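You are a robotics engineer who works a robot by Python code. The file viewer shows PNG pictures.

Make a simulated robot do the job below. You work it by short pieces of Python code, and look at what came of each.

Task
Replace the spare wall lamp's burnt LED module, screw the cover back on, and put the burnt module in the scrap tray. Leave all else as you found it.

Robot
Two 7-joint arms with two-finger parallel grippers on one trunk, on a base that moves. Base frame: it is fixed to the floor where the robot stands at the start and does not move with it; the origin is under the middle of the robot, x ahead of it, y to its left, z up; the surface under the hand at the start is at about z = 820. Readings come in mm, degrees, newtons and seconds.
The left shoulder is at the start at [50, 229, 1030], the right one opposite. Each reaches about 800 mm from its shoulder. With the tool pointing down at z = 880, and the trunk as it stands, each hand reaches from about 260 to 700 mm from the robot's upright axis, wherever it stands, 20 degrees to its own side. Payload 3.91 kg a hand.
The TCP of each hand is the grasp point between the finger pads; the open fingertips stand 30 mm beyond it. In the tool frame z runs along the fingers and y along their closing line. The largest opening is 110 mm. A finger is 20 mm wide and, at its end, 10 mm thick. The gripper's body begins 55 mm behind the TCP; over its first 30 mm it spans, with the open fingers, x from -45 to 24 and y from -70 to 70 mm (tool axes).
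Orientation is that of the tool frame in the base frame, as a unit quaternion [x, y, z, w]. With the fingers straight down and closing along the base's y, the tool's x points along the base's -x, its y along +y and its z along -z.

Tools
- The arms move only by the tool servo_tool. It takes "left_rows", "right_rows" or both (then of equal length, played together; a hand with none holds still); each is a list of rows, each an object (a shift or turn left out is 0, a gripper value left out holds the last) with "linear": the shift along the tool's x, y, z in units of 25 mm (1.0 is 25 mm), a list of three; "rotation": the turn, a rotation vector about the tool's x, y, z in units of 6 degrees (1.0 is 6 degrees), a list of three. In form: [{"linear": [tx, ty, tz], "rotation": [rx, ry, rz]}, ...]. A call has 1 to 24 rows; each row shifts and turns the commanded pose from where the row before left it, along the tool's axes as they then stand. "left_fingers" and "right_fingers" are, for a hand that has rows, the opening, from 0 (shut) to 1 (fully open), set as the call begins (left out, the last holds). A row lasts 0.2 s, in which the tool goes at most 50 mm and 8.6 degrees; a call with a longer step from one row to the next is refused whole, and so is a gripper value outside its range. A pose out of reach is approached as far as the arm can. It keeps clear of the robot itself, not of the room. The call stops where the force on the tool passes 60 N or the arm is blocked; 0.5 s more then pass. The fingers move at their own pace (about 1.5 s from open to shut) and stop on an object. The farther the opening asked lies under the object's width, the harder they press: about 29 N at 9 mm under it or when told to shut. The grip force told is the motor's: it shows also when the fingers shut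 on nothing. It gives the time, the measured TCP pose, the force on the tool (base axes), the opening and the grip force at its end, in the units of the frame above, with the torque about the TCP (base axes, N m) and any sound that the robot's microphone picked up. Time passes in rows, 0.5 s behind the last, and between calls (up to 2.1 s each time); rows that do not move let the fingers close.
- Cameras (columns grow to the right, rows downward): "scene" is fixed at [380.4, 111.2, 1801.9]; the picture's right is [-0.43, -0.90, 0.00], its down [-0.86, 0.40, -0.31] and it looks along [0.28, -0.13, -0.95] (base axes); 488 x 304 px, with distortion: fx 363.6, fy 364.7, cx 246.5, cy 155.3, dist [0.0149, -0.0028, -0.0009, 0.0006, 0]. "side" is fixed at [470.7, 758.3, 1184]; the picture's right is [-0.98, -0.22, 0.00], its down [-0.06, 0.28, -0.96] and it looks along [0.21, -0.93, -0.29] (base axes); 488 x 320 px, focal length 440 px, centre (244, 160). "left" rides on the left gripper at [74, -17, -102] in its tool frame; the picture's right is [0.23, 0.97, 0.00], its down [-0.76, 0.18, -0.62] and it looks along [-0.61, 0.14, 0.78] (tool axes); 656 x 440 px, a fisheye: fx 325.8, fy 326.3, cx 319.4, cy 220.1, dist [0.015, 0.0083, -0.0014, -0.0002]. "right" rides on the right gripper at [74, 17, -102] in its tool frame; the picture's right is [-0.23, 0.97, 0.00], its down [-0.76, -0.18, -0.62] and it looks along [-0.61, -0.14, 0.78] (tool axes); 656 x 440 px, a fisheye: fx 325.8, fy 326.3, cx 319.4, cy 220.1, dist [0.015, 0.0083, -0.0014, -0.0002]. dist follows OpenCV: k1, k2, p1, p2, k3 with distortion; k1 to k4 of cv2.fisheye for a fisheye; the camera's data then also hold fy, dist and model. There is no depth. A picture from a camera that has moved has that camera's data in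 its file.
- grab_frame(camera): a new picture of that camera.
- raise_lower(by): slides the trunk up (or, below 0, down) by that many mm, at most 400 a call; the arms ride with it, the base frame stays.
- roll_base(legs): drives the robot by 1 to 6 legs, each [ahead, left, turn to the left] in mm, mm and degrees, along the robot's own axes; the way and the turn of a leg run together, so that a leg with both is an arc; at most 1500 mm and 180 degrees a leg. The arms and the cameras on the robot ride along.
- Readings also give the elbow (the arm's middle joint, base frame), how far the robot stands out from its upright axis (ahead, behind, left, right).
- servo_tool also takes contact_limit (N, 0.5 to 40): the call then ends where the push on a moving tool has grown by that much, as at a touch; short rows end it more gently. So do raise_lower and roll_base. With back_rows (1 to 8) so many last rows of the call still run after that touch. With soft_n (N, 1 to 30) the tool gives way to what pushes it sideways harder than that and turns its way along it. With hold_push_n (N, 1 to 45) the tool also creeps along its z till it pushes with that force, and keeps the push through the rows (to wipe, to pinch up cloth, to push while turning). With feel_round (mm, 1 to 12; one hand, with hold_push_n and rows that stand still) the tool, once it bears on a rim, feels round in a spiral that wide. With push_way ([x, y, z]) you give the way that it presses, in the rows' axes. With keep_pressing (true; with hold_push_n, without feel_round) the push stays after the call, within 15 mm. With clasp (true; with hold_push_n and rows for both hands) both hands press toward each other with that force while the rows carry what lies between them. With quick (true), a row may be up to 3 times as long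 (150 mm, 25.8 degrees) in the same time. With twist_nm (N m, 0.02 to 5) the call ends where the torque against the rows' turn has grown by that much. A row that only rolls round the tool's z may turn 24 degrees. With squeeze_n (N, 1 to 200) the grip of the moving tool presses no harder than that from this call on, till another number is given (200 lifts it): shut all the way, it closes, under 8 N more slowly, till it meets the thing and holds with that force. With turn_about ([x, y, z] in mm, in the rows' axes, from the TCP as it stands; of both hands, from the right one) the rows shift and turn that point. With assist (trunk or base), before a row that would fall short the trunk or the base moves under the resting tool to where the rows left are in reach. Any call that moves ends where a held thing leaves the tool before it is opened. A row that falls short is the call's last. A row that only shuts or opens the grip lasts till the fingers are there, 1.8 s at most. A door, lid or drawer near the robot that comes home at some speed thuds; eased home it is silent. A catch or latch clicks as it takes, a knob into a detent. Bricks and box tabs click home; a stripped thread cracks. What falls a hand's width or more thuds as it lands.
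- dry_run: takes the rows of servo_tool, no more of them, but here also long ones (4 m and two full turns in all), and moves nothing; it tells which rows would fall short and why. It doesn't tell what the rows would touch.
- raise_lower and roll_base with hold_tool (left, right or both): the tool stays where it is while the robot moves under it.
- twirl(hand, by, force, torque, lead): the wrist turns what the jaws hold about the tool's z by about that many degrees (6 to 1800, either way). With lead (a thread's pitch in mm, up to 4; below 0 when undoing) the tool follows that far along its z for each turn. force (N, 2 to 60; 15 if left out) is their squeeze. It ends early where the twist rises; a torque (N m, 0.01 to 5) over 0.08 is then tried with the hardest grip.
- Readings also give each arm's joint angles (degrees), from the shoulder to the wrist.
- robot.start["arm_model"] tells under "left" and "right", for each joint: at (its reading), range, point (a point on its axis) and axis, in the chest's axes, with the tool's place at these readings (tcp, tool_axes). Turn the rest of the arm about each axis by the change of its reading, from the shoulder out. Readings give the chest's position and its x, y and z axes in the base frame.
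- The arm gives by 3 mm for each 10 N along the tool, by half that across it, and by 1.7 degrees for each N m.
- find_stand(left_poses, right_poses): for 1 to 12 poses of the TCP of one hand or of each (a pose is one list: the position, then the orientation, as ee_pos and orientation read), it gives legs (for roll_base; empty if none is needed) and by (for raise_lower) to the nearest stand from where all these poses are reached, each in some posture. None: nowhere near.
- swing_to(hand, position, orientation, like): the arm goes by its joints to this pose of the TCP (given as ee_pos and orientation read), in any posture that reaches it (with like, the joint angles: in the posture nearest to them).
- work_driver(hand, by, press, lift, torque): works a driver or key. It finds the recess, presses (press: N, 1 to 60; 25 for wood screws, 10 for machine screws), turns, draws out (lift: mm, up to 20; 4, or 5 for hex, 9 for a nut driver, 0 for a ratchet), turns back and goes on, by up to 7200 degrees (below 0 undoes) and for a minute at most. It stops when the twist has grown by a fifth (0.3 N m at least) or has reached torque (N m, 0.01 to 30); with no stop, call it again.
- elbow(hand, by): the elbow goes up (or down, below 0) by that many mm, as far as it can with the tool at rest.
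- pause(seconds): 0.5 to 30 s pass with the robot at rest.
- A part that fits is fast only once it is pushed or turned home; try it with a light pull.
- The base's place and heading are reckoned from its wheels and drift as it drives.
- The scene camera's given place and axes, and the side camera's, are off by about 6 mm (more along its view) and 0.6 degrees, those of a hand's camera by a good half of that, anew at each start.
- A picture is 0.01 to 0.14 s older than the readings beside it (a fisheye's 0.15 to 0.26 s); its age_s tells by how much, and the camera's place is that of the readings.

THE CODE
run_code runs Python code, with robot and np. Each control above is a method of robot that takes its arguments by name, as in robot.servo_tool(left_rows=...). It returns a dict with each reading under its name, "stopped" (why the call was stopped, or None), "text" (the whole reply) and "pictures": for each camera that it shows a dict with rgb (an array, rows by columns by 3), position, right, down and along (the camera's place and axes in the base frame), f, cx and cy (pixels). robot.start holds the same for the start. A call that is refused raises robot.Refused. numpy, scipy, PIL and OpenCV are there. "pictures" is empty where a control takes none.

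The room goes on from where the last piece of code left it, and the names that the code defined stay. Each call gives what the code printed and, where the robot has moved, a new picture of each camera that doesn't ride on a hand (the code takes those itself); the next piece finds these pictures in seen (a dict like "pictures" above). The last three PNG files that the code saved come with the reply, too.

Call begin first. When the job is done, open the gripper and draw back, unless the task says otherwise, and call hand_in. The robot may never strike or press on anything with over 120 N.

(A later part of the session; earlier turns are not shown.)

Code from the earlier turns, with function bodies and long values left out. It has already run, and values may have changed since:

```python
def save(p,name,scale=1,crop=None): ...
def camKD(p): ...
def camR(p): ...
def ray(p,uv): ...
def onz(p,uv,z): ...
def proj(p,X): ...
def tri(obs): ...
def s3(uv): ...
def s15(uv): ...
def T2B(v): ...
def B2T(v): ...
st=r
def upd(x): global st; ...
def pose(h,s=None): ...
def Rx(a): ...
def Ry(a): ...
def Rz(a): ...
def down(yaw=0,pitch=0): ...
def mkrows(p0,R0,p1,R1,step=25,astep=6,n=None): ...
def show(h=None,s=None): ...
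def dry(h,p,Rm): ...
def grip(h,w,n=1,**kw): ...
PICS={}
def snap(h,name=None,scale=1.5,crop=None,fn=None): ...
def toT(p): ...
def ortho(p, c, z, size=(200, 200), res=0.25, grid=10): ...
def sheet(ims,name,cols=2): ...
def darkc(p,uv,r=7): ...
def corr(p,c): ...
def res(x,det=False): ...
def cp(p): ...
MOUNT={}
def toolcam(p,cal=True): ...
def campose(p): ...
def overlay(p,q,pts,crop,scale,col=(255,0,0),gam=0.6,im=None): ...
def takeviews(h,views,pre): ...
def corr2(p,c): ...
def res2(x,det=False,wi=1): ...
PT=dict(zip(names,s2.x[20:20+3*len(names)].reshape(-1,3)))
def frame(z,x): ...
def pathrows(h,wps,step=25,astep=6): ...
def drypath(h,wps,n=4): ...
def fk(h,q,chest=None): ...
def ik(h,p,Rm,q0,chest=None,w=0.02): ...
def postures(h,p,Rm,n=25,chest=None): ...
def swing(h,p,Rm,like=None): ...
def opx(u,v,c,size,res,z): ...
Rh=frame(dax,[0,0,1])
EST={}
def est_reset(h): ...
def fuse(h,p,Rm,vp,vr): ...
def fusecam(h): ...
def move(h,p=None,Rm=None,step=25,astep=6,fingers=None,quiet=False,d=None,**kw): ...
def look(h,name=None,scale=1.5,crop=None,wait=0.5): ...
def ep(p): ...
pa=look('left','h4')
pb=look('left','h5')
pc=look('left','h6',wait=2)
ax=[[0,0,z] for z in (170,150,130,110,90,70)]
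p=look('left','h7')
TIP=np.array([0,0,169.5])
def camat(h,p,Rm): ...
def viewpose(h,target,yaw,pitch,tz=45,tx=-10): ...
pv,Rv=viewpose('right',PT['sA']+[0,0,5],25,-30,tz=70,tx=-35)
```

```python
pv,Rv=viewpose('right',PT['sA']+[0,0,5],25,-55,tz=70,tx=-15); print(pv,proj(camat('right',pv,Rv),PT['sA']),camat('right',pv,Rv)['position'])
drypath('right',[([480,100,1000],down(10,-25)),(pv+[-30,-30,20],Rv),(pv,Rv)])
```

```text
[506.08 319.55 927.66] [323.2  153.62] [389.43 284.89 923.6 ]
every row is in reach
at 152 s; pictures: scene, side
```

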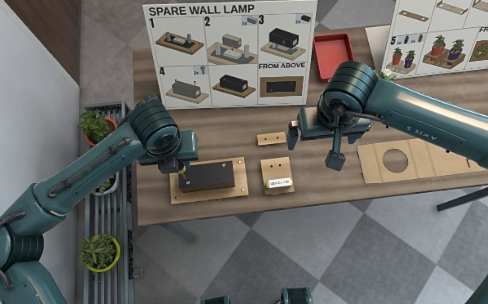

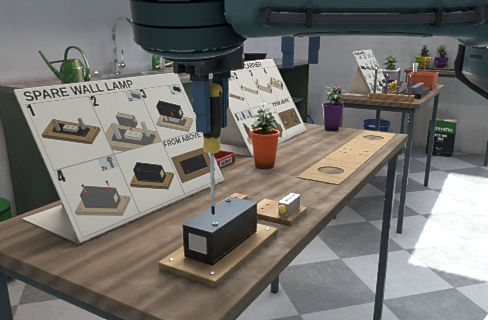

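```python
pv=pv+[-3,0,5]
move('right',[480,100,1000],down(10,-25),quiet=True)
move('right',pv+[-30,-30,20],Rv,quiet=True)
move('right',pv,Rv,step=12)
pr=look('right','v1'); pl=look('left','v2')
def tipw(): return EST['left'][0]+EST['left'][1]@TIP
def zoom(p,X,pts=(),r=30,s=8,gam=0.7,q=None):
    q=q or ep(p); u,v=np.round(proj(q,X)).astype(int); return overlay(p,q,pts,(u-r,v-r,u+r,v+r),s,gam=gam)
sheet([zoom(pr,PT['sA']+[0,0,6],[PT['sA'],tipw()],r=40),zoom(pl,PT['sA'],[PT['sA'],tipw()],r=40)],'sh.png'); print(tipw())
```

```text
right t 157.3 p [504.29 319.62 931.1 ] z [0.744, 0.347, -0.572] y [-0.424, 0.906, -0.002] F [0.66 0.22 0.5 ] T [ 0.02 -0.02  0.01] w 109.9 g 0.1 q [95, -9, -127, 107, -157, 71, -57]
  > right joints allow a turn about the tool's z of: [240.0, -130.0]
   est [503.52 319.58 932.09]
[566.14 347.49 906.4 ]
at 158 s; pictures: scene, side, v1.png, v2.png, sh.png
```

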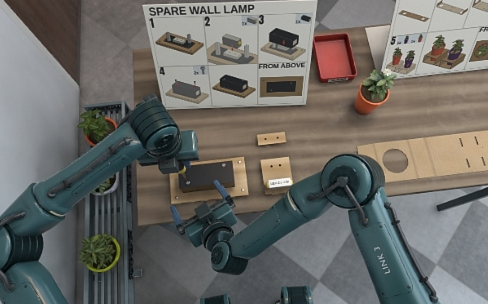

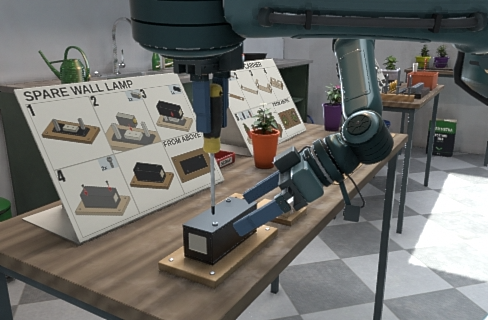

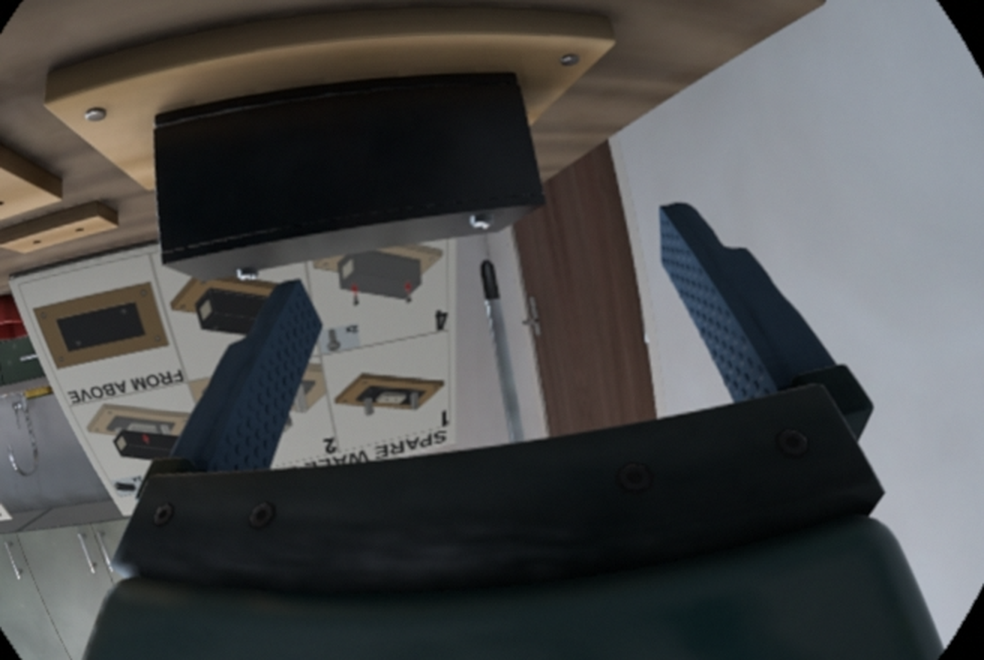

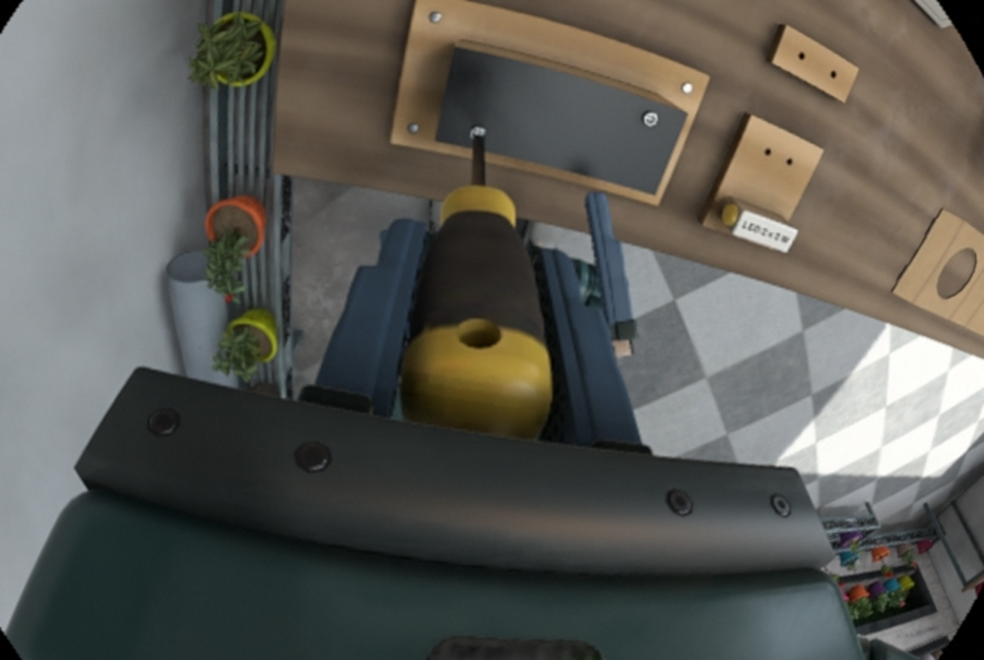

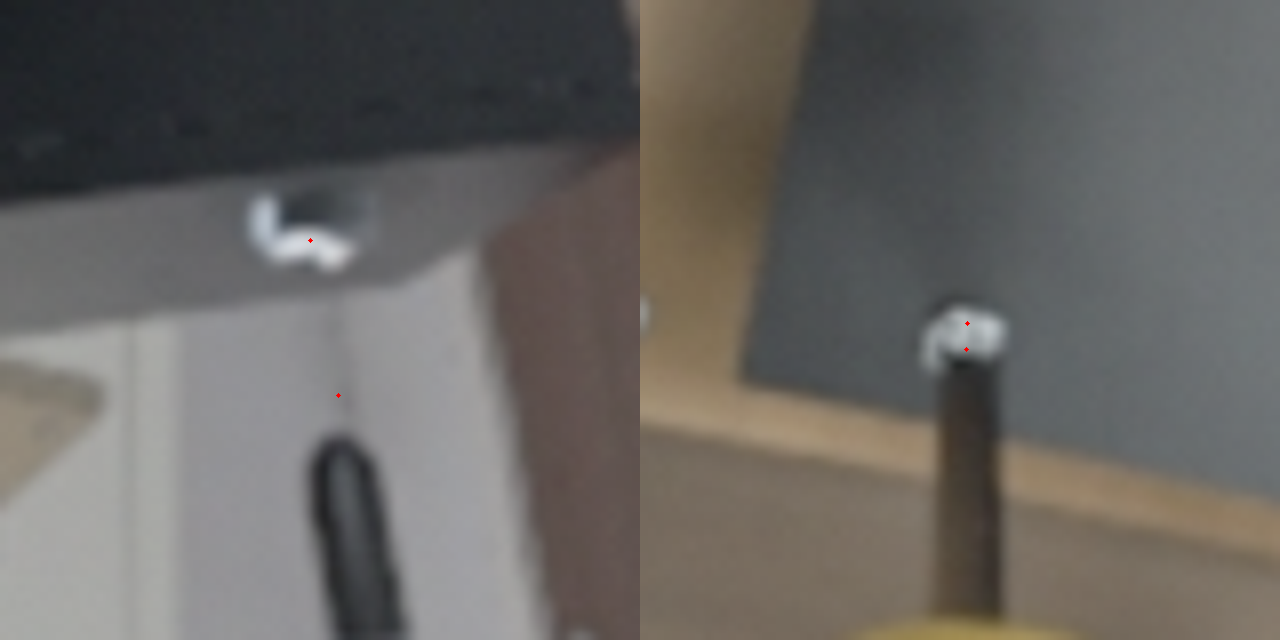

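```python
TIP=np.array([0,0,166.5])
move('left',d=[-0.3,0.5,-8.5],step=4)
pl=look('left'); pr=look('right',wait=0); ps=snap('side')
sheet([zoom(pr,PT['sA']+[0,0,6],[PT['sA'],tipw()],r=25,s=10),zoom(pl,PT['sA'],[PT['sA'],tipw()],r=25,s=10),zoom(ps,PT['sA'],r=25,s=10,q=ps)],'sh.png',3); print(tipw())
```

```text
left t 159.3 p [ 565.09  349.43 1066.7 ] z [-0.002, 0.002, -1.0] y [0.006, -1.0, -0.002] F [ 0.41  0.35 -1.1 ] T [ 0.01 -0.04  0.03] w 33.2 g 29.1 q [89, 37, -80, 98, 91, -99, -118]
  > left joints allow a turn about the tool's z of: [50.0, -290.0]
   est [ 565.92  348.14 1067.31]
[565.88 348.29 900.77]
at 160 s; pictures: scene, side, sh.png
```

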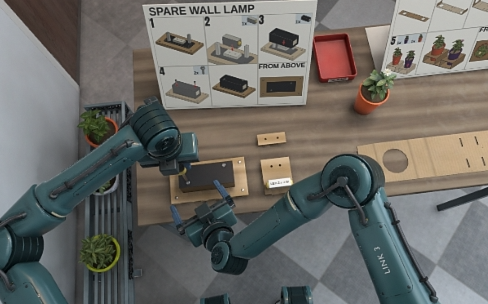

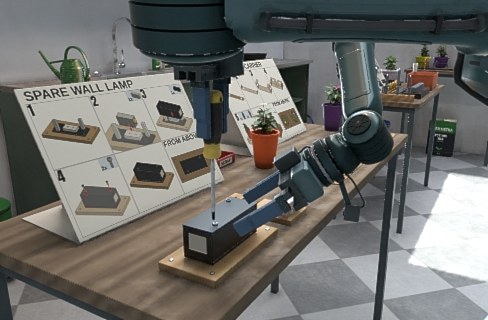

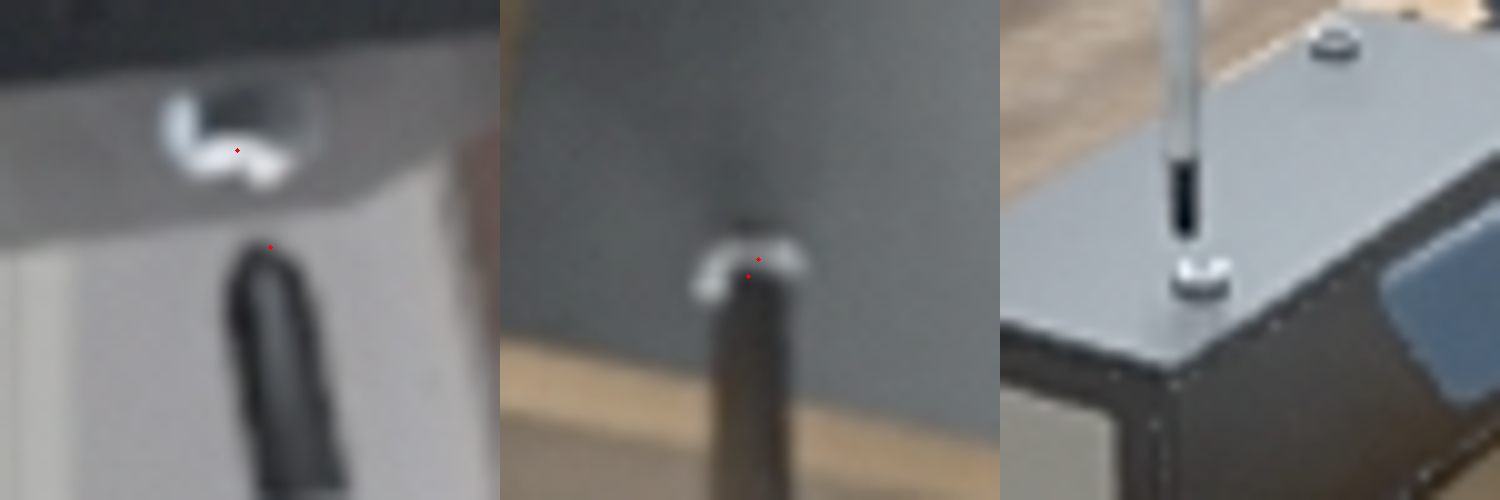

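```python
move('left',d=[-2,-0.7,0],step=4)
def check(X):
    pl=look('left'); pr=look('right',wait=0); ps=snap('side')
    sheet([zoom(pr,X+[0,0,6],[X,tipw()],r=25,s=10),zoom(pl,X,[X,tipw()],r=25,s=10),zoom(ps,X,r=25,s=10,q=ps)],'sh.png',3); print('tip',tipw()); return pl,pr,ps
_=check(PT['sA'])
```

```text
left t 160.2 p [ 563.7  345.7 1066.5] z [-0.002, 0.002, -1.0] y [0.004, -1.0, -0.002] F [-0.03  0.09 -0.5 ] T [0.02 0.01 0.01] w 33.2 g 29.1 q [89, 37, -80, 99, 91, -99, -118]
  > left joints allow a turn about the tool's z of: [50.0, -290.0]
   est [ 564.09  347.26 1067.19]
tip [564.06 347.21 900.58]
at 161 s; pictures: scene, side, sh.png
```

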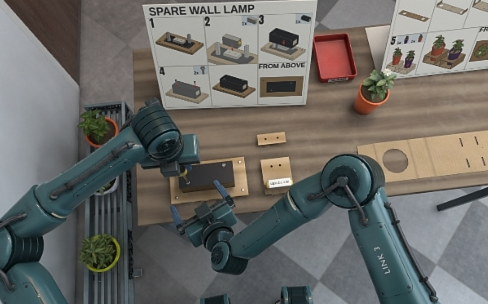

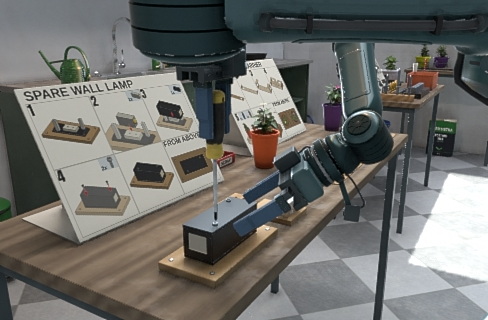

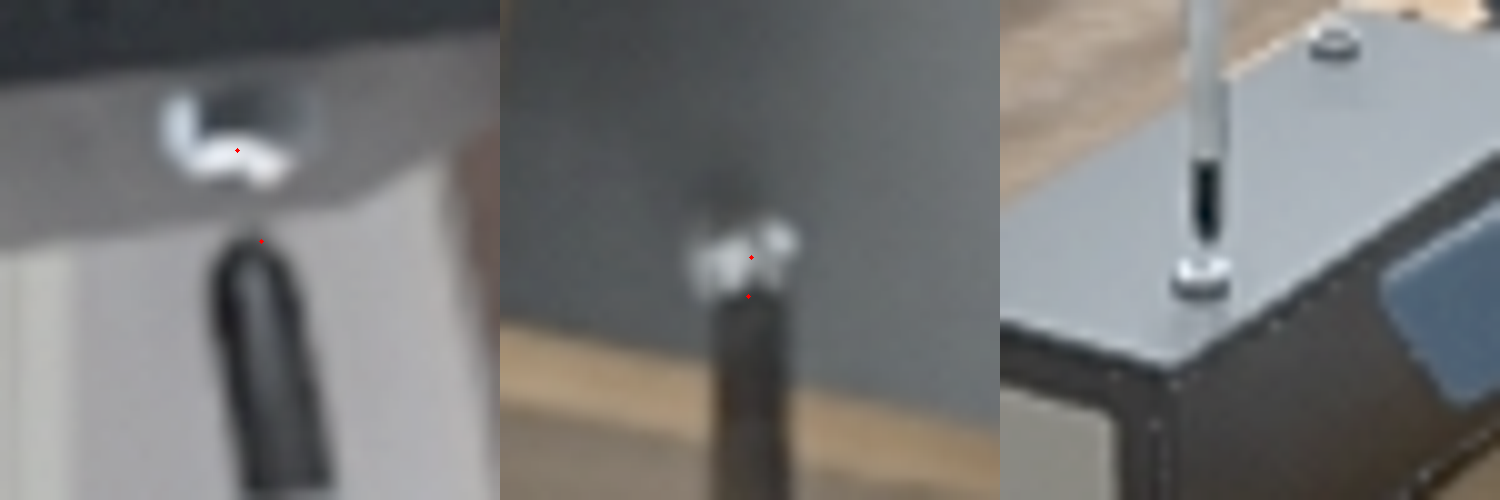

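```python
move('left',d=[0.7,0.6,0],step=4)
AIM_A=EST['left'][0].copy()
upd(robot.work_driver(hand='left',by=-720,press=10)); show('left'); est_reset('left')
_=check(PT['sA'])
```

```text
left t 161.4 p [ 563.54  345.23 1068.5 ] z [-0.004, -0.001, -1.0] y [0.006, -1.0, 0.001] F [ 0.44  0.25 -0.5 ] T [-0.02  0.02 -0.01] w 33.2 g 29.0 q [89, 37, -80, 99, 91, -99, -118]
  > left joints allow a turn about the tool's z of: [50.0, -290.0]
   est [ 564.92  347.42 1067.21]
Traceback (most recent call last):
  File "code38", line 4, in <module>
    upd(robot.work_driver(hand='left',by=-720,press=10)); show('left'); est_reset('left')
        ~~~~~~~~~~~~~~~~~^^^^^^^^^^^^^^^^^^^^^^^^^^^^^^
Refused: null is not a number from 0 to 20
at 161 s; pictures: scene, side
```

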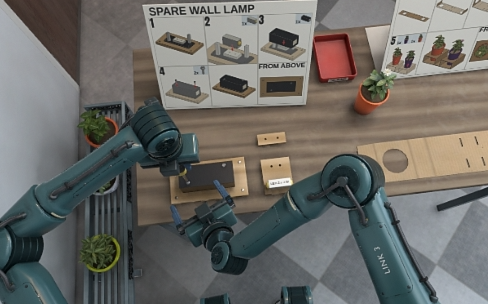

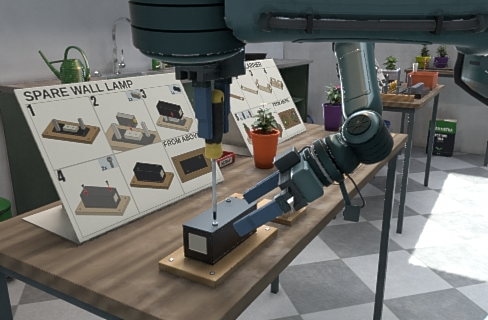

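```python
upd(robot.work_driver(hand='left',by=-720,press=10,lift=4,torque=1.5)); show('left'); est_reset('left')
_=check(PT['sA'])
```

```text
left t 218.0 p [ 564.39  348.68 1067.1 ] z [-0.003, 0.009, -1.0] y [-0.934, 0.357, 0.006] F [-0.09 -0.03 -1.1 ] T [ 0.01 -0.02  0.01] w 32.8 g 28.8 q [76, 34, -65, 99, 81, -109, 130]
  > turned: -433.0
tip [565.15 349.93 900.68]
at 219 s; pictures: scene, side, sh.png
```

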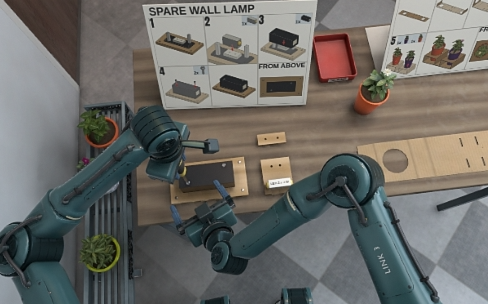

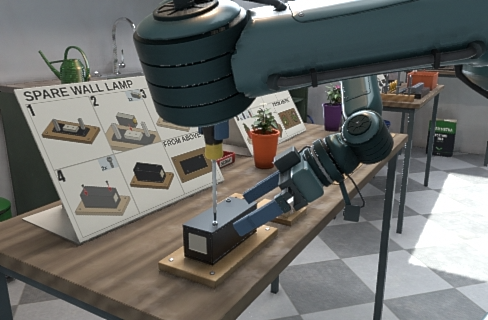

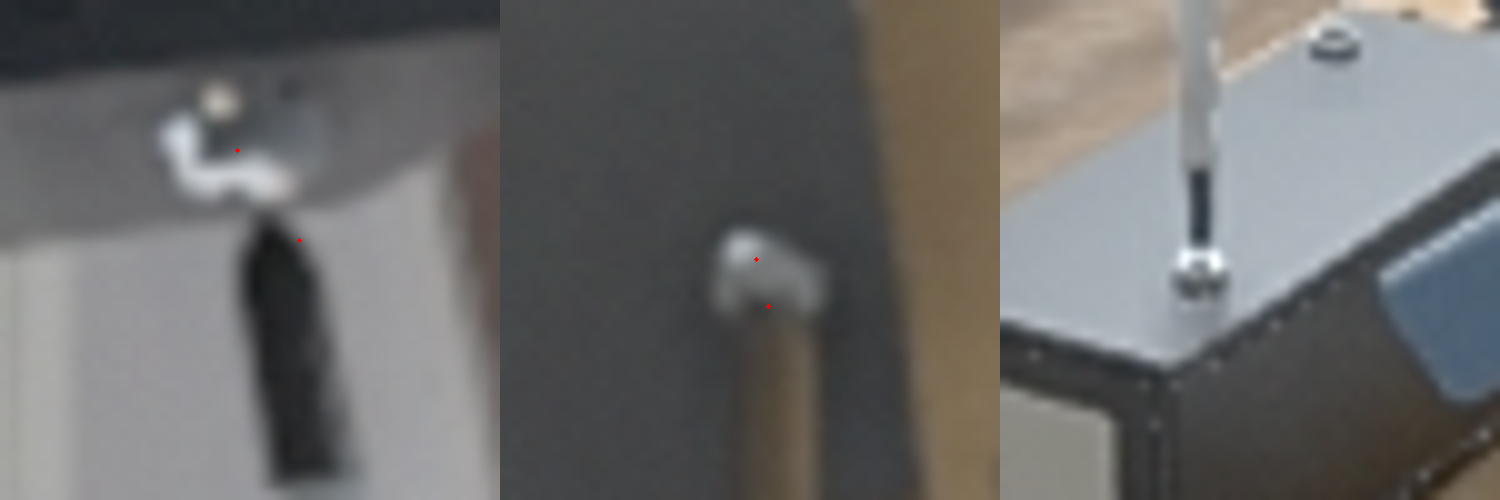

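```python
import time
print(st['text'])
t0=time.time()
move('left',d=[0,0,2],step=4,quiet=True)
upd(robot.work_driver(hand='left',by=-2000,press=8,lift=4,torque=1.5)); show('left'); est_reset('left')
print(time.time()-t0)
_=check(PT['sA'])
```

```text
time: 218.5
left_ee_pos: [645.6, 152.6, 1067.1]
left_orientation: [-0.428, 0.904, 0.003, 0.003]
left_force: [-0.4, 0.4, -0.2]
left_mean force: [-0.36, -0.05, -0.76]
left_torque: [0.01, 0.03, 0.02]
left_width: 32.8
left_gripper_force: 28.9
left_joint angles: [76.0, 34.0, -64.6, 99.3, 80.6, -109.1, 130.1]
left_elbow: [575.8, 427.3, 1161.7]
right_ee_pos: [580.3, 145.1, 932.3]
right_orientation: [-0.052, 0.885, 0.026, 0.462]
right_force: [0.4, -0.5, -0.4]
right_mean force: [0.09, -0.3, -0.33]
right_torque: [0.01, -0.02, 0.02]
right_width: 109.9
right_gripper_force: 0.0
right_joint angles: [93.9, -9.6, -128.0, 106.1, -158.2, 71.1, -56.4]
right_elbow: [440.1, -108.7, 1227.7]
trunk travel left (down, up): [-440.0, 63.0]
robot x, y, heading: [153.8, 160.2, -18.2]
stands out: [527.0, 295.0, 458.0, 295.0]
chest position: [156.1, 156.9, 1217.2]
chest axes: [[0.9494, -0.314, -0.0001], [0.314, 0.9494, 0.0], [0.0001, 0.0, 1.0]]
left t 267.7 p [ 565.22  349.69 1066.  ] z [-0.006, 0.008, -1.0] y [-0.983, 0.185, 0.008] F [ 0.6  -0.22 -0.2 ] T [-0.01 -0.   -0.02] w 32.8 g 29.4 q [76, 34, -64, 99, 81, -110, 140]
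  > turned: -111.0
45.16340136528015
tip [564.68 350.   899.62]
at 268 s; pictures: scene, side, sh.png
```

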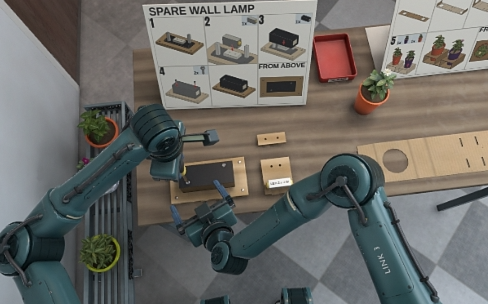

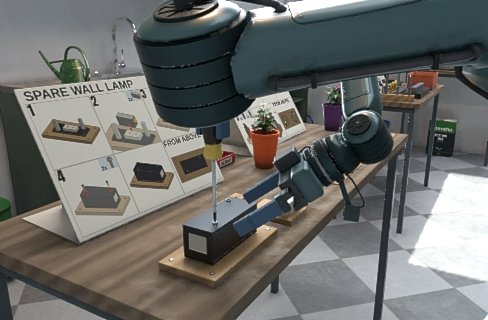

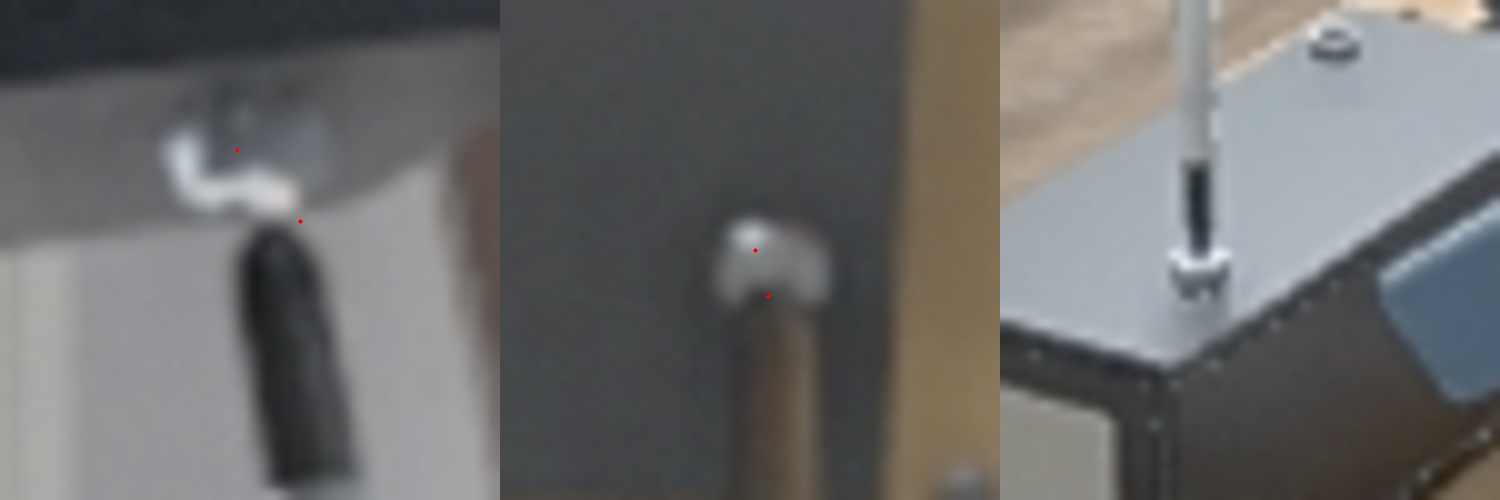

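```python
def yawof(h):
    Rm=EST[h][1]; return np.degrees(np.arctan2(-Rm[0,1],Rm[1,1]))
def rollto(h,p,yaw,cur=None,astep=8,**kw):
    # go to yaw through the wrist's own range (positive q7 = positive yaw for the flipped left wrist)
    y0=yawof(h) if cur is None else cur
    n=int(np.ceil(abs(yaw-y0)/120))
    for i in range(1,max(n,1)+1): move(h,p,down(y0+(yaw-y0)*i/max(n,1)),astep=astep,quiet=i<n,**kw)
def lyaw():
    y=yawof('left'); guess=180+st['left_joint angles'][6]+118; return y+360*np.round((guess-y)/360)
move('left',d=[0,0,6],step=4,quiet=True)
rollto('left',AIM_A+[0,0,5],180,lyaw())
look('left'); move('left',AIM_A+[0,0,2],down(180),quiet=True)
pl,pr,ps=check(PT['sA']); PICS['A2']=pr
```

```text
left t 276.9 p [ 564.17  346.49 1072.2 ] z [0.004, -0.001, -1.0] y [-0.0, -1.0, 0.001] F [-0.19 -0.38 -0.7 ] T [ 0.02 -0.02  0.04] w 32.8 g 28.6 q [84, 36, -76, 99, 87, -101, -118]
  > left joints allow a turn about the tool's z of: [50.0, -290.0]
   est [ 564.79  347.26 1072.21]
tip [565.03 347.44 902.94]
at 278 s; pictures: scene, side, sh.png
```

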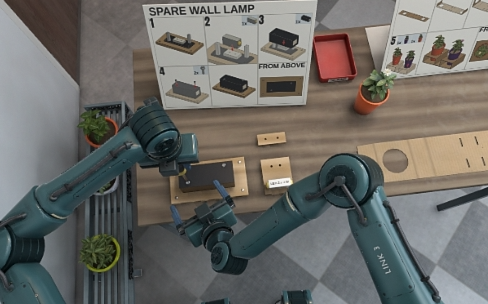

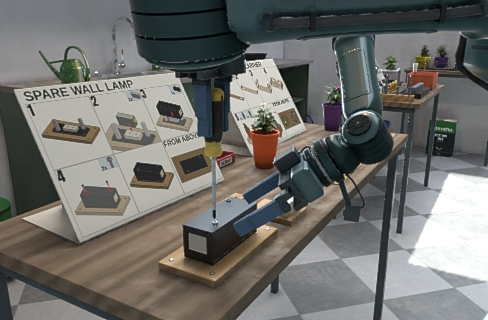

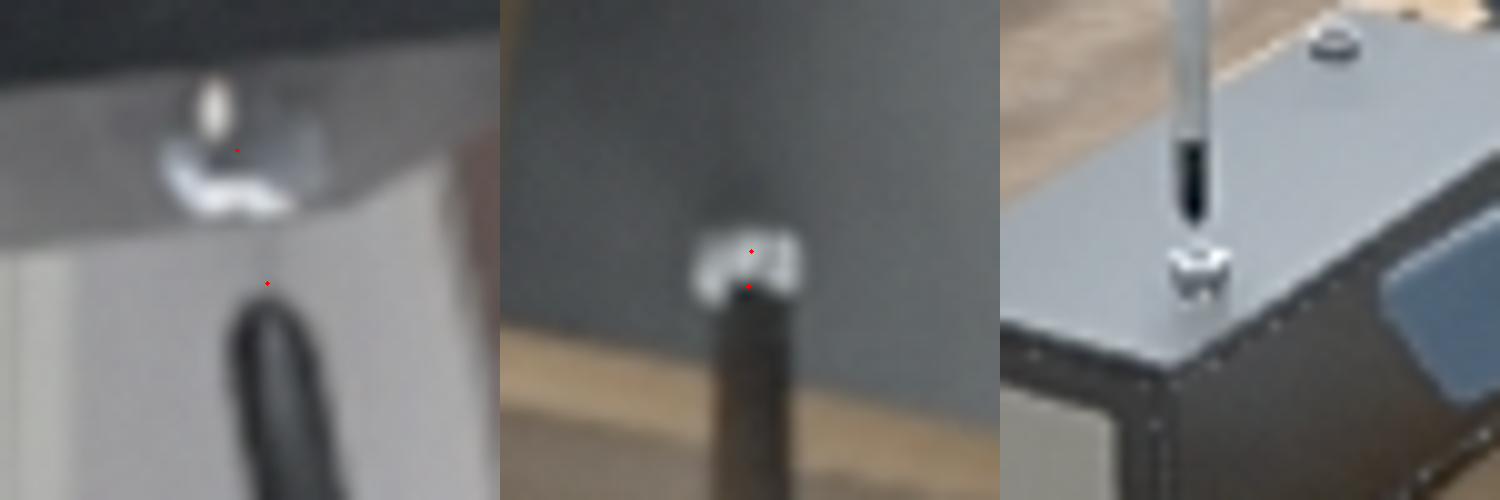

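```python
move('left',d=[-0.5,0,-1],quiet=True)
upd(robot.work_driver(hand='left',by=-2000,press=10,lift=4,torque=1.5)); show('left'); est_reset('left')
pl,pr,ps=check(PT['sA']); PICS['A3']=pr
```

```text
left t 335.0 p [ 565.28  349.81 1069.9 ] z [-0.005, 0.013, -1.0] y [-0.962, 0.272, 0.008] F [-0.32  0.   -1.6 ] T [-0.   -0.02  0.  ] w 32.8 g 29.1 q [71, 32, -60, 99, 76, -112, 134]
  > turned: -433.0
tip [564.4  349.79 902.47]
at 336 s; pictures: scene, side, sh.png
```

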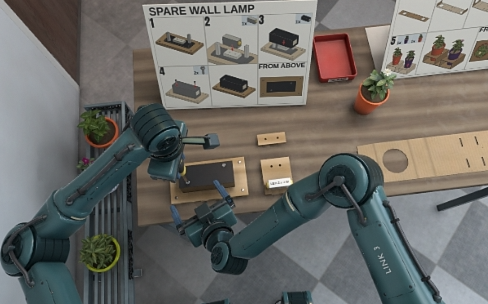

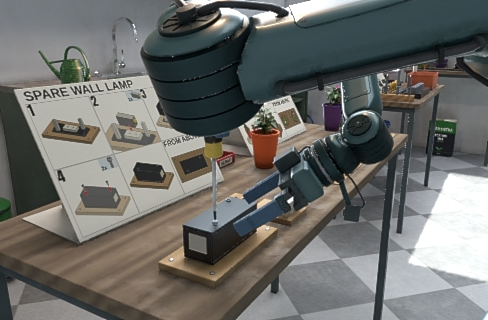

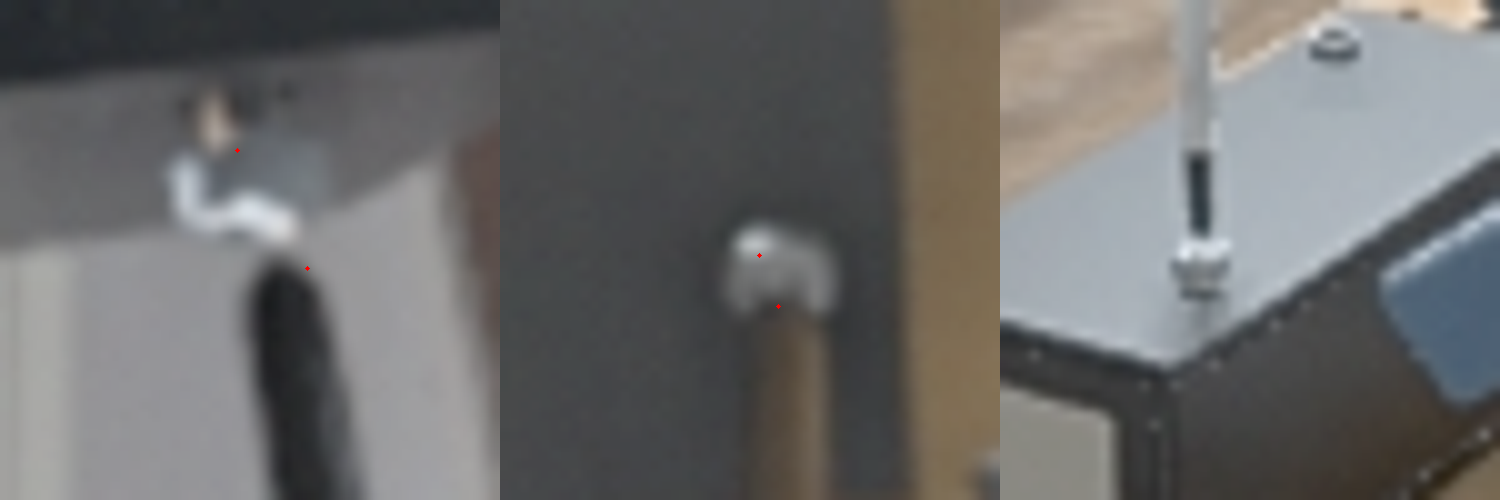

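```python
move('left',d=[0,0,25],step=8,quiet=True)
rollto('left',AIM_A+[0,0,30],180,lyaw())
pvB,RvB=viewpose('right',PT['sB']+[0,0,5],20,-50,tz=75,tx=-12); pvB+=[0,0,3]; print(pvB,proj(camat('right',pvB,RvB),PT['sB']))
move('right',d=[-10,0,15],quiet=True)
move('right',pvB+[-10,0,15],RvB,step=15,quiet=True); move('right',pvB,RvB,step=10)
upd(robot.raise_lower(by=40,hold_tool='both')); est_reset('left'); est_reset('right'); look('left'); look('right')
AIM_B=AIM_A+PT['sB']-PT['sA']+[-0.3,0,0]
move('left',AIM_B+[0,0,30],down(180),step=15,quiet=True); look('left')
move('left',AIM_B+[0,0,10],down(180),step=10,quiet=True); look('left')
move('left',AIM_B+[0,0,1],down(180),step=5)
pl,pr,ps=check(PT['sB']); PICS['B0']=pr
```

```text
left t 344.5 p [ 563.03  347.06 1096.4 ] z [0.007, -0.003, -1.0] y [-0.002, -1.0, 0.003] F [ 0.32  0.63 -0.6 ] T [-0.02 -0.02  0.02] w 32.8 g 29.0 q [84, 36, -72, 100, 87, -104, -118]
  > left joints allow a turn about the tool's z of: [50.0, -290.0]
   est [ 564.6   347.36 1097.07]
[541.46 229.8  941.46] [321.28 140.7 ]
right t 347.6 p [540.73 228.14 941.7 ] z [0.721, 0.263, -0.641] y [-0.345, 0.938, -0.004] F [0.57 0.19 0.9 ] T [ 0.02 -0.03  0.  ] w 109.9 g 0.0 q [100, 5, -131, 114, -156, 65, -58]
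  > right joints allow a turn about the tool's z of: [260.0, -140.0]
   est [541.3  229.45 941.51]
left t 354.6 p [ 602.82  251.54 1068.9 ] z [-0.004, -0.001, -1.0] y [-0.0, -1.0, 0.001] F [ 0.25 -0.13 -0.6 ] T [ 0.03 -0.01 -0.02] w 32.8 g 29.2 q [82, 18, -77, 82, 81, -99, -118]
  > left joints allow a turn about the tool's z of: [50.0, -290.0]
   est [ 601.64  252.02 1067.99]
tip [601.7  251.92 901.65]
at 355 s; pictures: scene, side, sh.png
```

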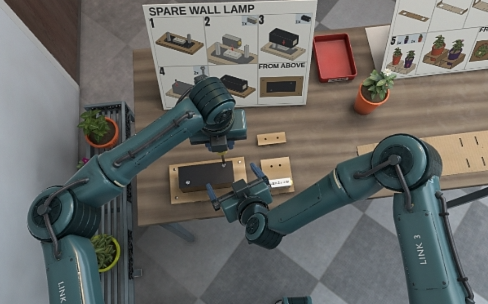

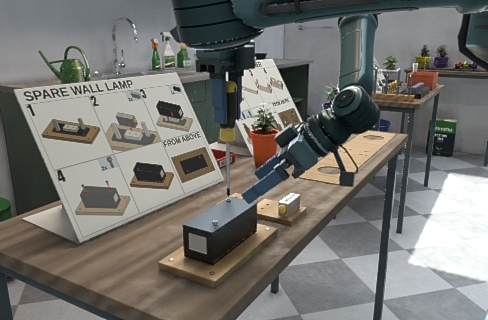

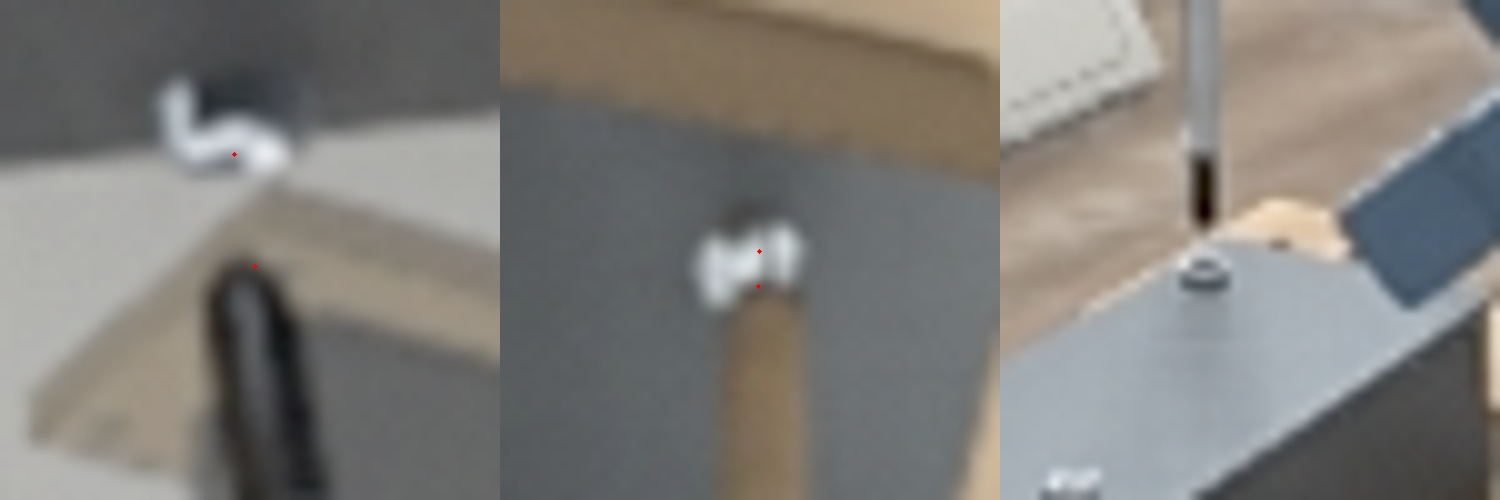

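```python
move('left',d=[0,0.6,-1],quiet=True); AIM_B=EST['left'][0].copy()
upd(robot.work_driver(hand='left',by=-2000,press=10,lift=4,torque=1.5)); show('left'); est_reset('left')
pl,pr,ps=check(PT['sB']); PICS['B1']=pr
```

```text
left t 411.6 p [ 603.04  254.04 1065.8 ] z [-0.0, 0.006, -1.0] y [-0.983, 0.185, 0.001] F [ 1.52 -0.76  0.3 ] T [-0.07  0.01 -0.01] w 32.7 g 29.2 q [70, 13, -58, 82, 65, -112, 138]
  > turned: -533.0
tip [603.08 255.08 899.73]
at 412 s; pictures: scene, side, sh.png
```

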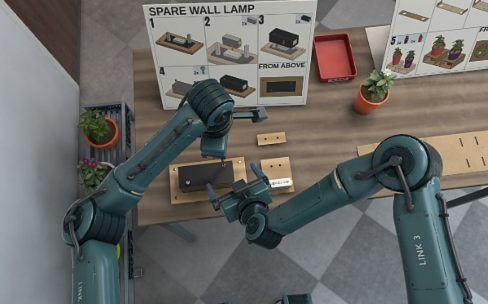

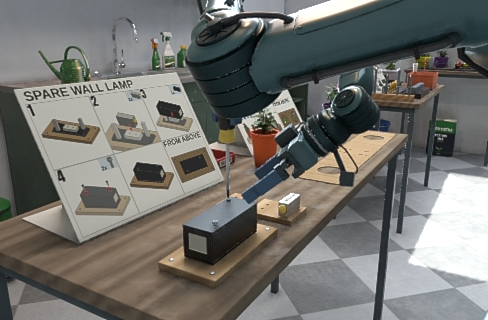

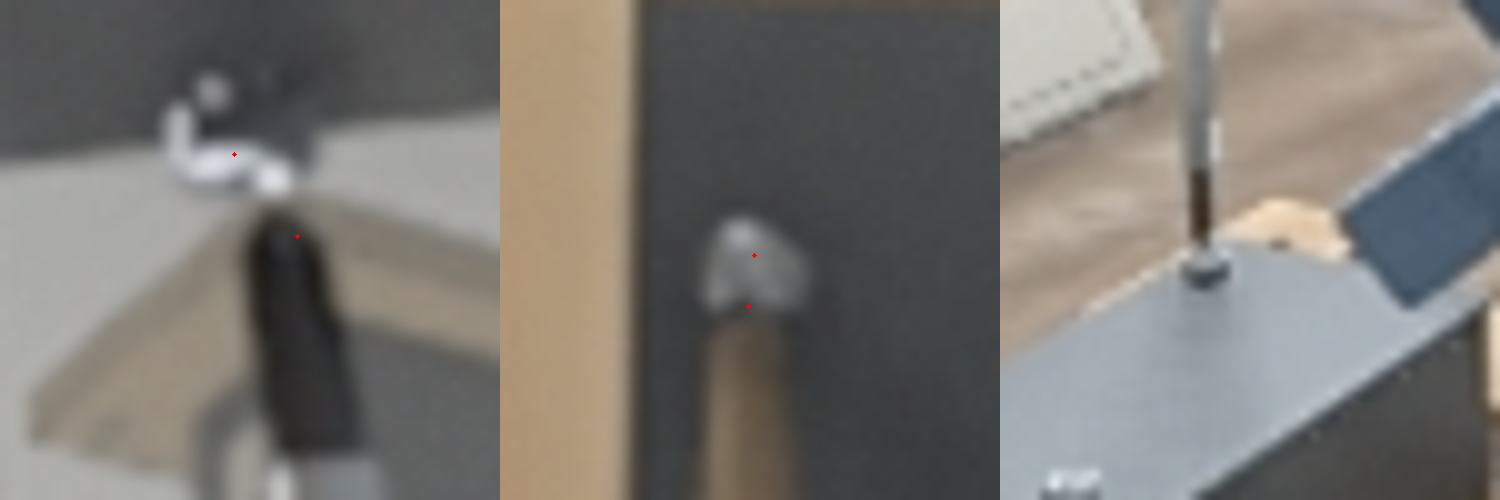

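```python
def recentre(aim,dz):
    move('left',d=[0,0,10],step=4,quiet=True)
    rollto('left',aim+[0,0,dz+9],180,lyaw())
    if st['left_joint angles'][5]<-100:
        upd(robot.elbow(hand='left',by=60)); est_reset('left'); show('left')
    look('left'); move('left',aim+[0,0,dz+4],down(180),quiet=True); look('left'); move('left',aim+[0,0,dz],down(180),quiet=True)
recentre(AIM_B,1.2)
pl,pr,ps=check(PT['sB'])
upd(robot.work_driver(hand='left',by=-2000,press=10,lift=4,torque=1.5)); show('left'); est_reset('left')
recentre(AIM_B,2.4)
pl,pr,ps=check(PT['sB']); PICS['B2']=pr
```

```text
left t 421.0 p [ 601.65  252.2  1077.4 ] z [-0.001, -0.004, -1.0] y [-0.004, -1.0, 0.004] F [ 0.76  0.88 -0.8 ] T [0.02 0.01 0.02] w 32.7 g 28.5 q [86, 19, -80, 82, 85, -98, -117]
  > left joints allow a turn about the tool's z of: [50.0, -290.0]
   est [ 602.03  252.29 1077.39]
tip [602.17 251.99 902.21]
left t 481.4 p [ 601.37  252.74 1068.3 ] z [0.006, 0.003, -1.0] y [-0.961, 0.277, -0.005] F [-0.13 -0.25 -0.8 ] T [ 0.01  0.   -0.03] w 32.7 g 29.2 q [69, 13, -57, 82, 64, -114, 132]
  > turned: -433.0
left t 490.2 p [ 601.11  252.24 1078.5 ] z [-0.001, 0.004, -1.0] y [-0.0, -1.0, -0.004] F [-1.11 -0.47 -1.2 ] T [0.   0.   0.01] w 32.7 g 28.8 q [84, 18, -80, 82, 83, -98, -117]
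  > left joints allow a turn about the tool's z of: [50.0, -290.0]
   est [ 601.89  252.29 1078.57]
tip [602.33 252.49 903.06]
at 493 s; pictures: scene, side, sh.png
```

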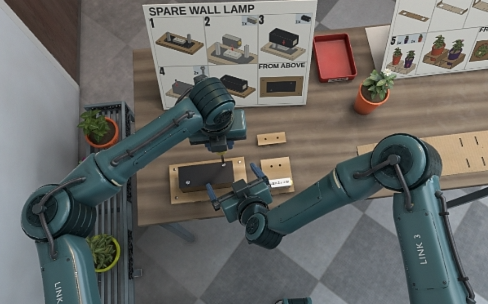

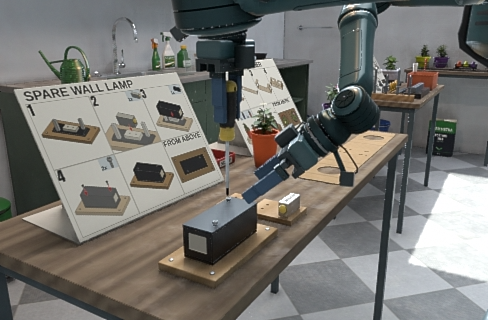

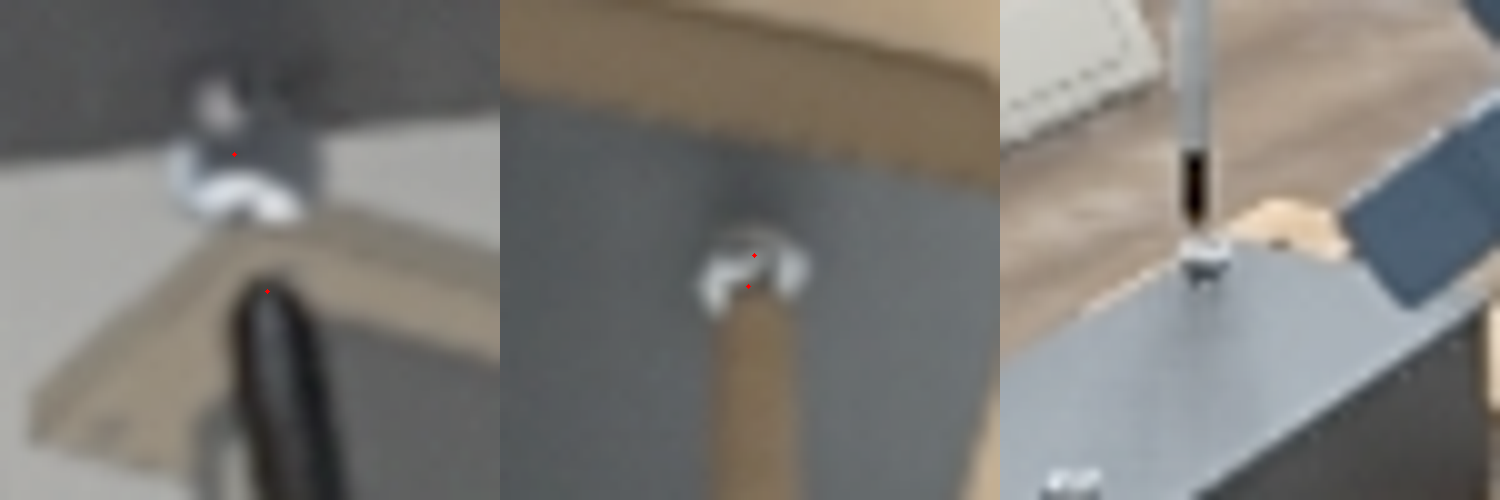

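```python
move('left',d=[0,0,35],step=10,quiet=True)
move('left',[560,560,1110],down(180),step=25)
move('right',d=[-10,0,30],quiet=True)
move('right',[590,252,970],down(0),step=15,fingers=22/110)
look('right')
move('right',[PT['sB'][0],PT['sB'][1],940],down(0),step=10)
p=look('right','s1')
sheet([zoom(p,PT['sB']+[0,0,4],[PT['sB']+[0,0,4],EST['right'][0]+[0,0,-30]],r=60,s=6)],'sh.png',1)
```

```text
left t 497.0 p [ 561.49  562.7  1108.4 ] z [-0.0, 0.002, -1.0] y [0.002, -1.0, -0.002] F [-0.54  0.66  0.6 ] T [-0.04  0.02 -0.05] w 32.7 g 28.7 q [80, 64, -70, 97, 87, -101, -148]
  > left joints allow a turn about the tool's z of: [20.0, -320.0]
   est [ 560.89  561.61 1109.04]
right t 500.0 p [591.25 251.48 970.  ] z [0.003, 0.005, -1.0] y [0.002, 1.0, 0.005] F [-0.63  0.32 -0.7 ] T [ 0.01 -0.01 -0.02] w 21.8 g 0.1 q [93, -2, -115, 66, -77, 68, -114]
  > right joints allow a turn about the tool's z of: [300.0, -50.0]
   est [590.31 251.87 970.  ]
right t 501.7 p [603.14 252.17 938.9 ] z [0.005, 0.005, -1.0] y [-0.006, 1.0, 0.005] F [-0.63  0.    0.1 ] T [-0.03 -0.02  0.  ] w 21.8 g 0.1 q [88, -5, -116, 59, -78, 66, -118]
  > right joints allow a turn about the tool's z of: [300.0, -50.0]
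   est [602.77 252.1  939.82]
at 502 s; pictures: scene, side, s1.png, sh.png
```

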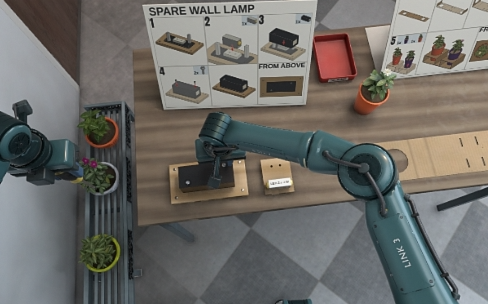

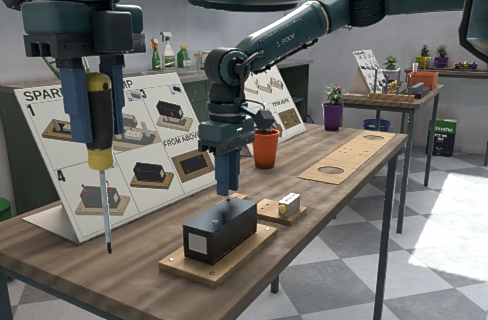

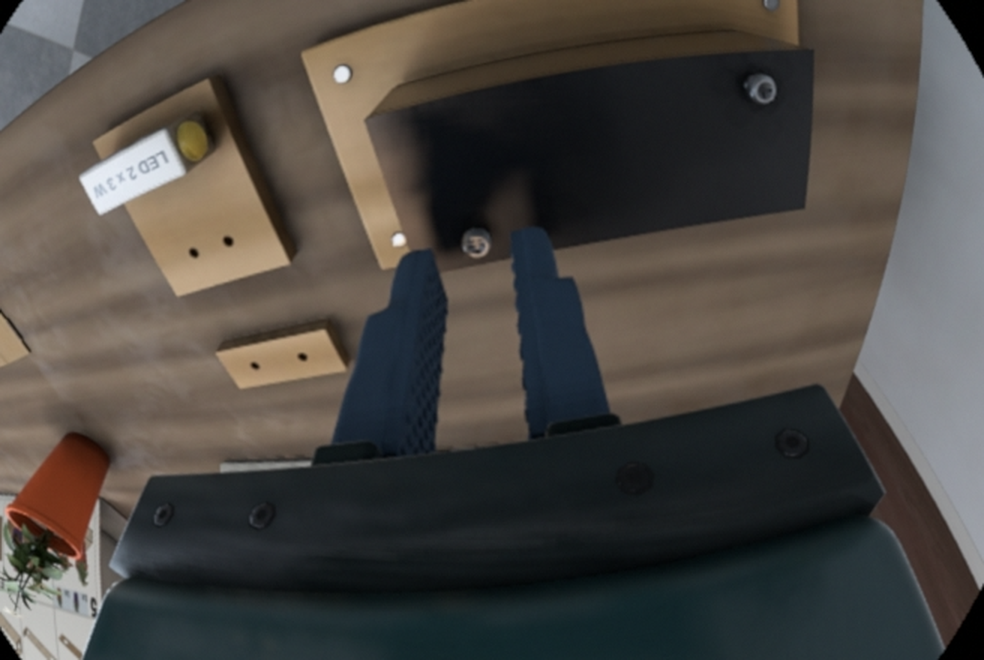

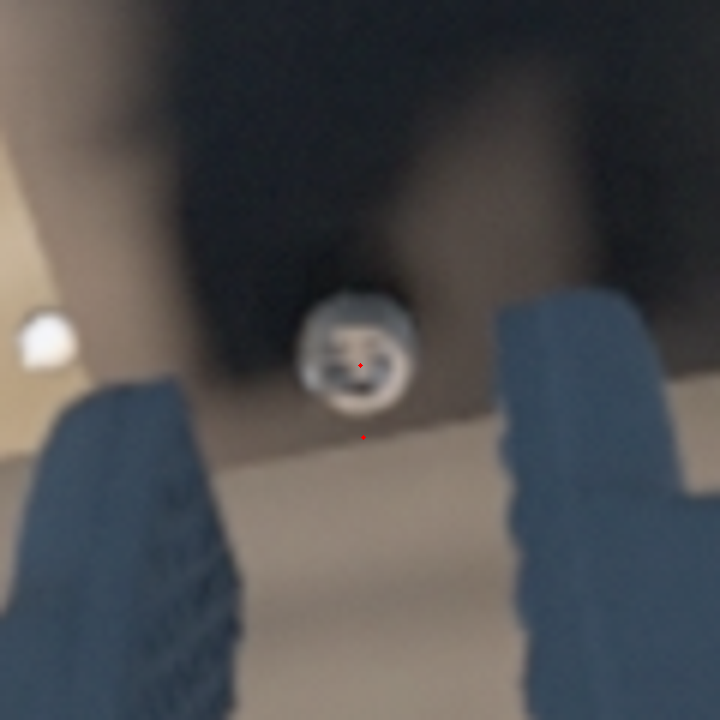

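```python
move('right',[PT['sB'][0],PT['sB'][1]-0.2,927],down(0),step=5); look('right')
P0=EST['right'][0].copy(); R0=EST['right'][1].copy()
move('right',d=[0,0,-10],step=0.5,contact_limit=2.5)
p=look('right'); print(EST['right'][0],campose(p)[0],st['right_mean force'])
sheet([zoom(p,PT['sB']+[0,0,4],[PT['sB']+[0,0,4],EST['right'][0]+[0,0,-30]],r=60,s=6)],'sh.png',1)
```

```text
right t 503.2 p [602.92 251.25 927.7 ] z [-0.002, -0.0, -1.0] y [-0.002, 1.0, -0.0] F [ 0.51 -0.57  0.2 ] T [ 0.02  0.02 -0.01] w 21.8 g 0.1 q [87, -5, -117, 58, -78, 66, -119]
  > right joints allow a turn about the tool's z of: [300.0, -50.0]
   est [602.72 251.81 927.09]
right t 507.3 p [602.82 251.54 921.7 ] z [-0.002, -0.0, -1.0] y [-0.004, 1.0, -0.0] F [0.28 0.09 0.3 ] T [0.02 0.01 0.01] w 21.8 g 0.0 q [86, -6, -117, 57, -78, 66, -119]
STOPPED stopped in row 16 (right hand): the force on the tool changed by as much as was asked; the commanded pose now lies on the row's line, as far along as the tool got
  > right joints allow a turn about the tool's z of: [300.0, -50.0]
  > stopped in row 16 (right hand): the force on the tool changed by as much as was asked; the commanded pose now lies on the row's line, as far along as the tool got
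   est [602.82 251.54 921.7 ]
[601.94 251.03 921.46] [601.52 250.79 921.35] [-0.16, 0.25, -0.06]
at 508 s; pictures: scene, side, sh.png
```

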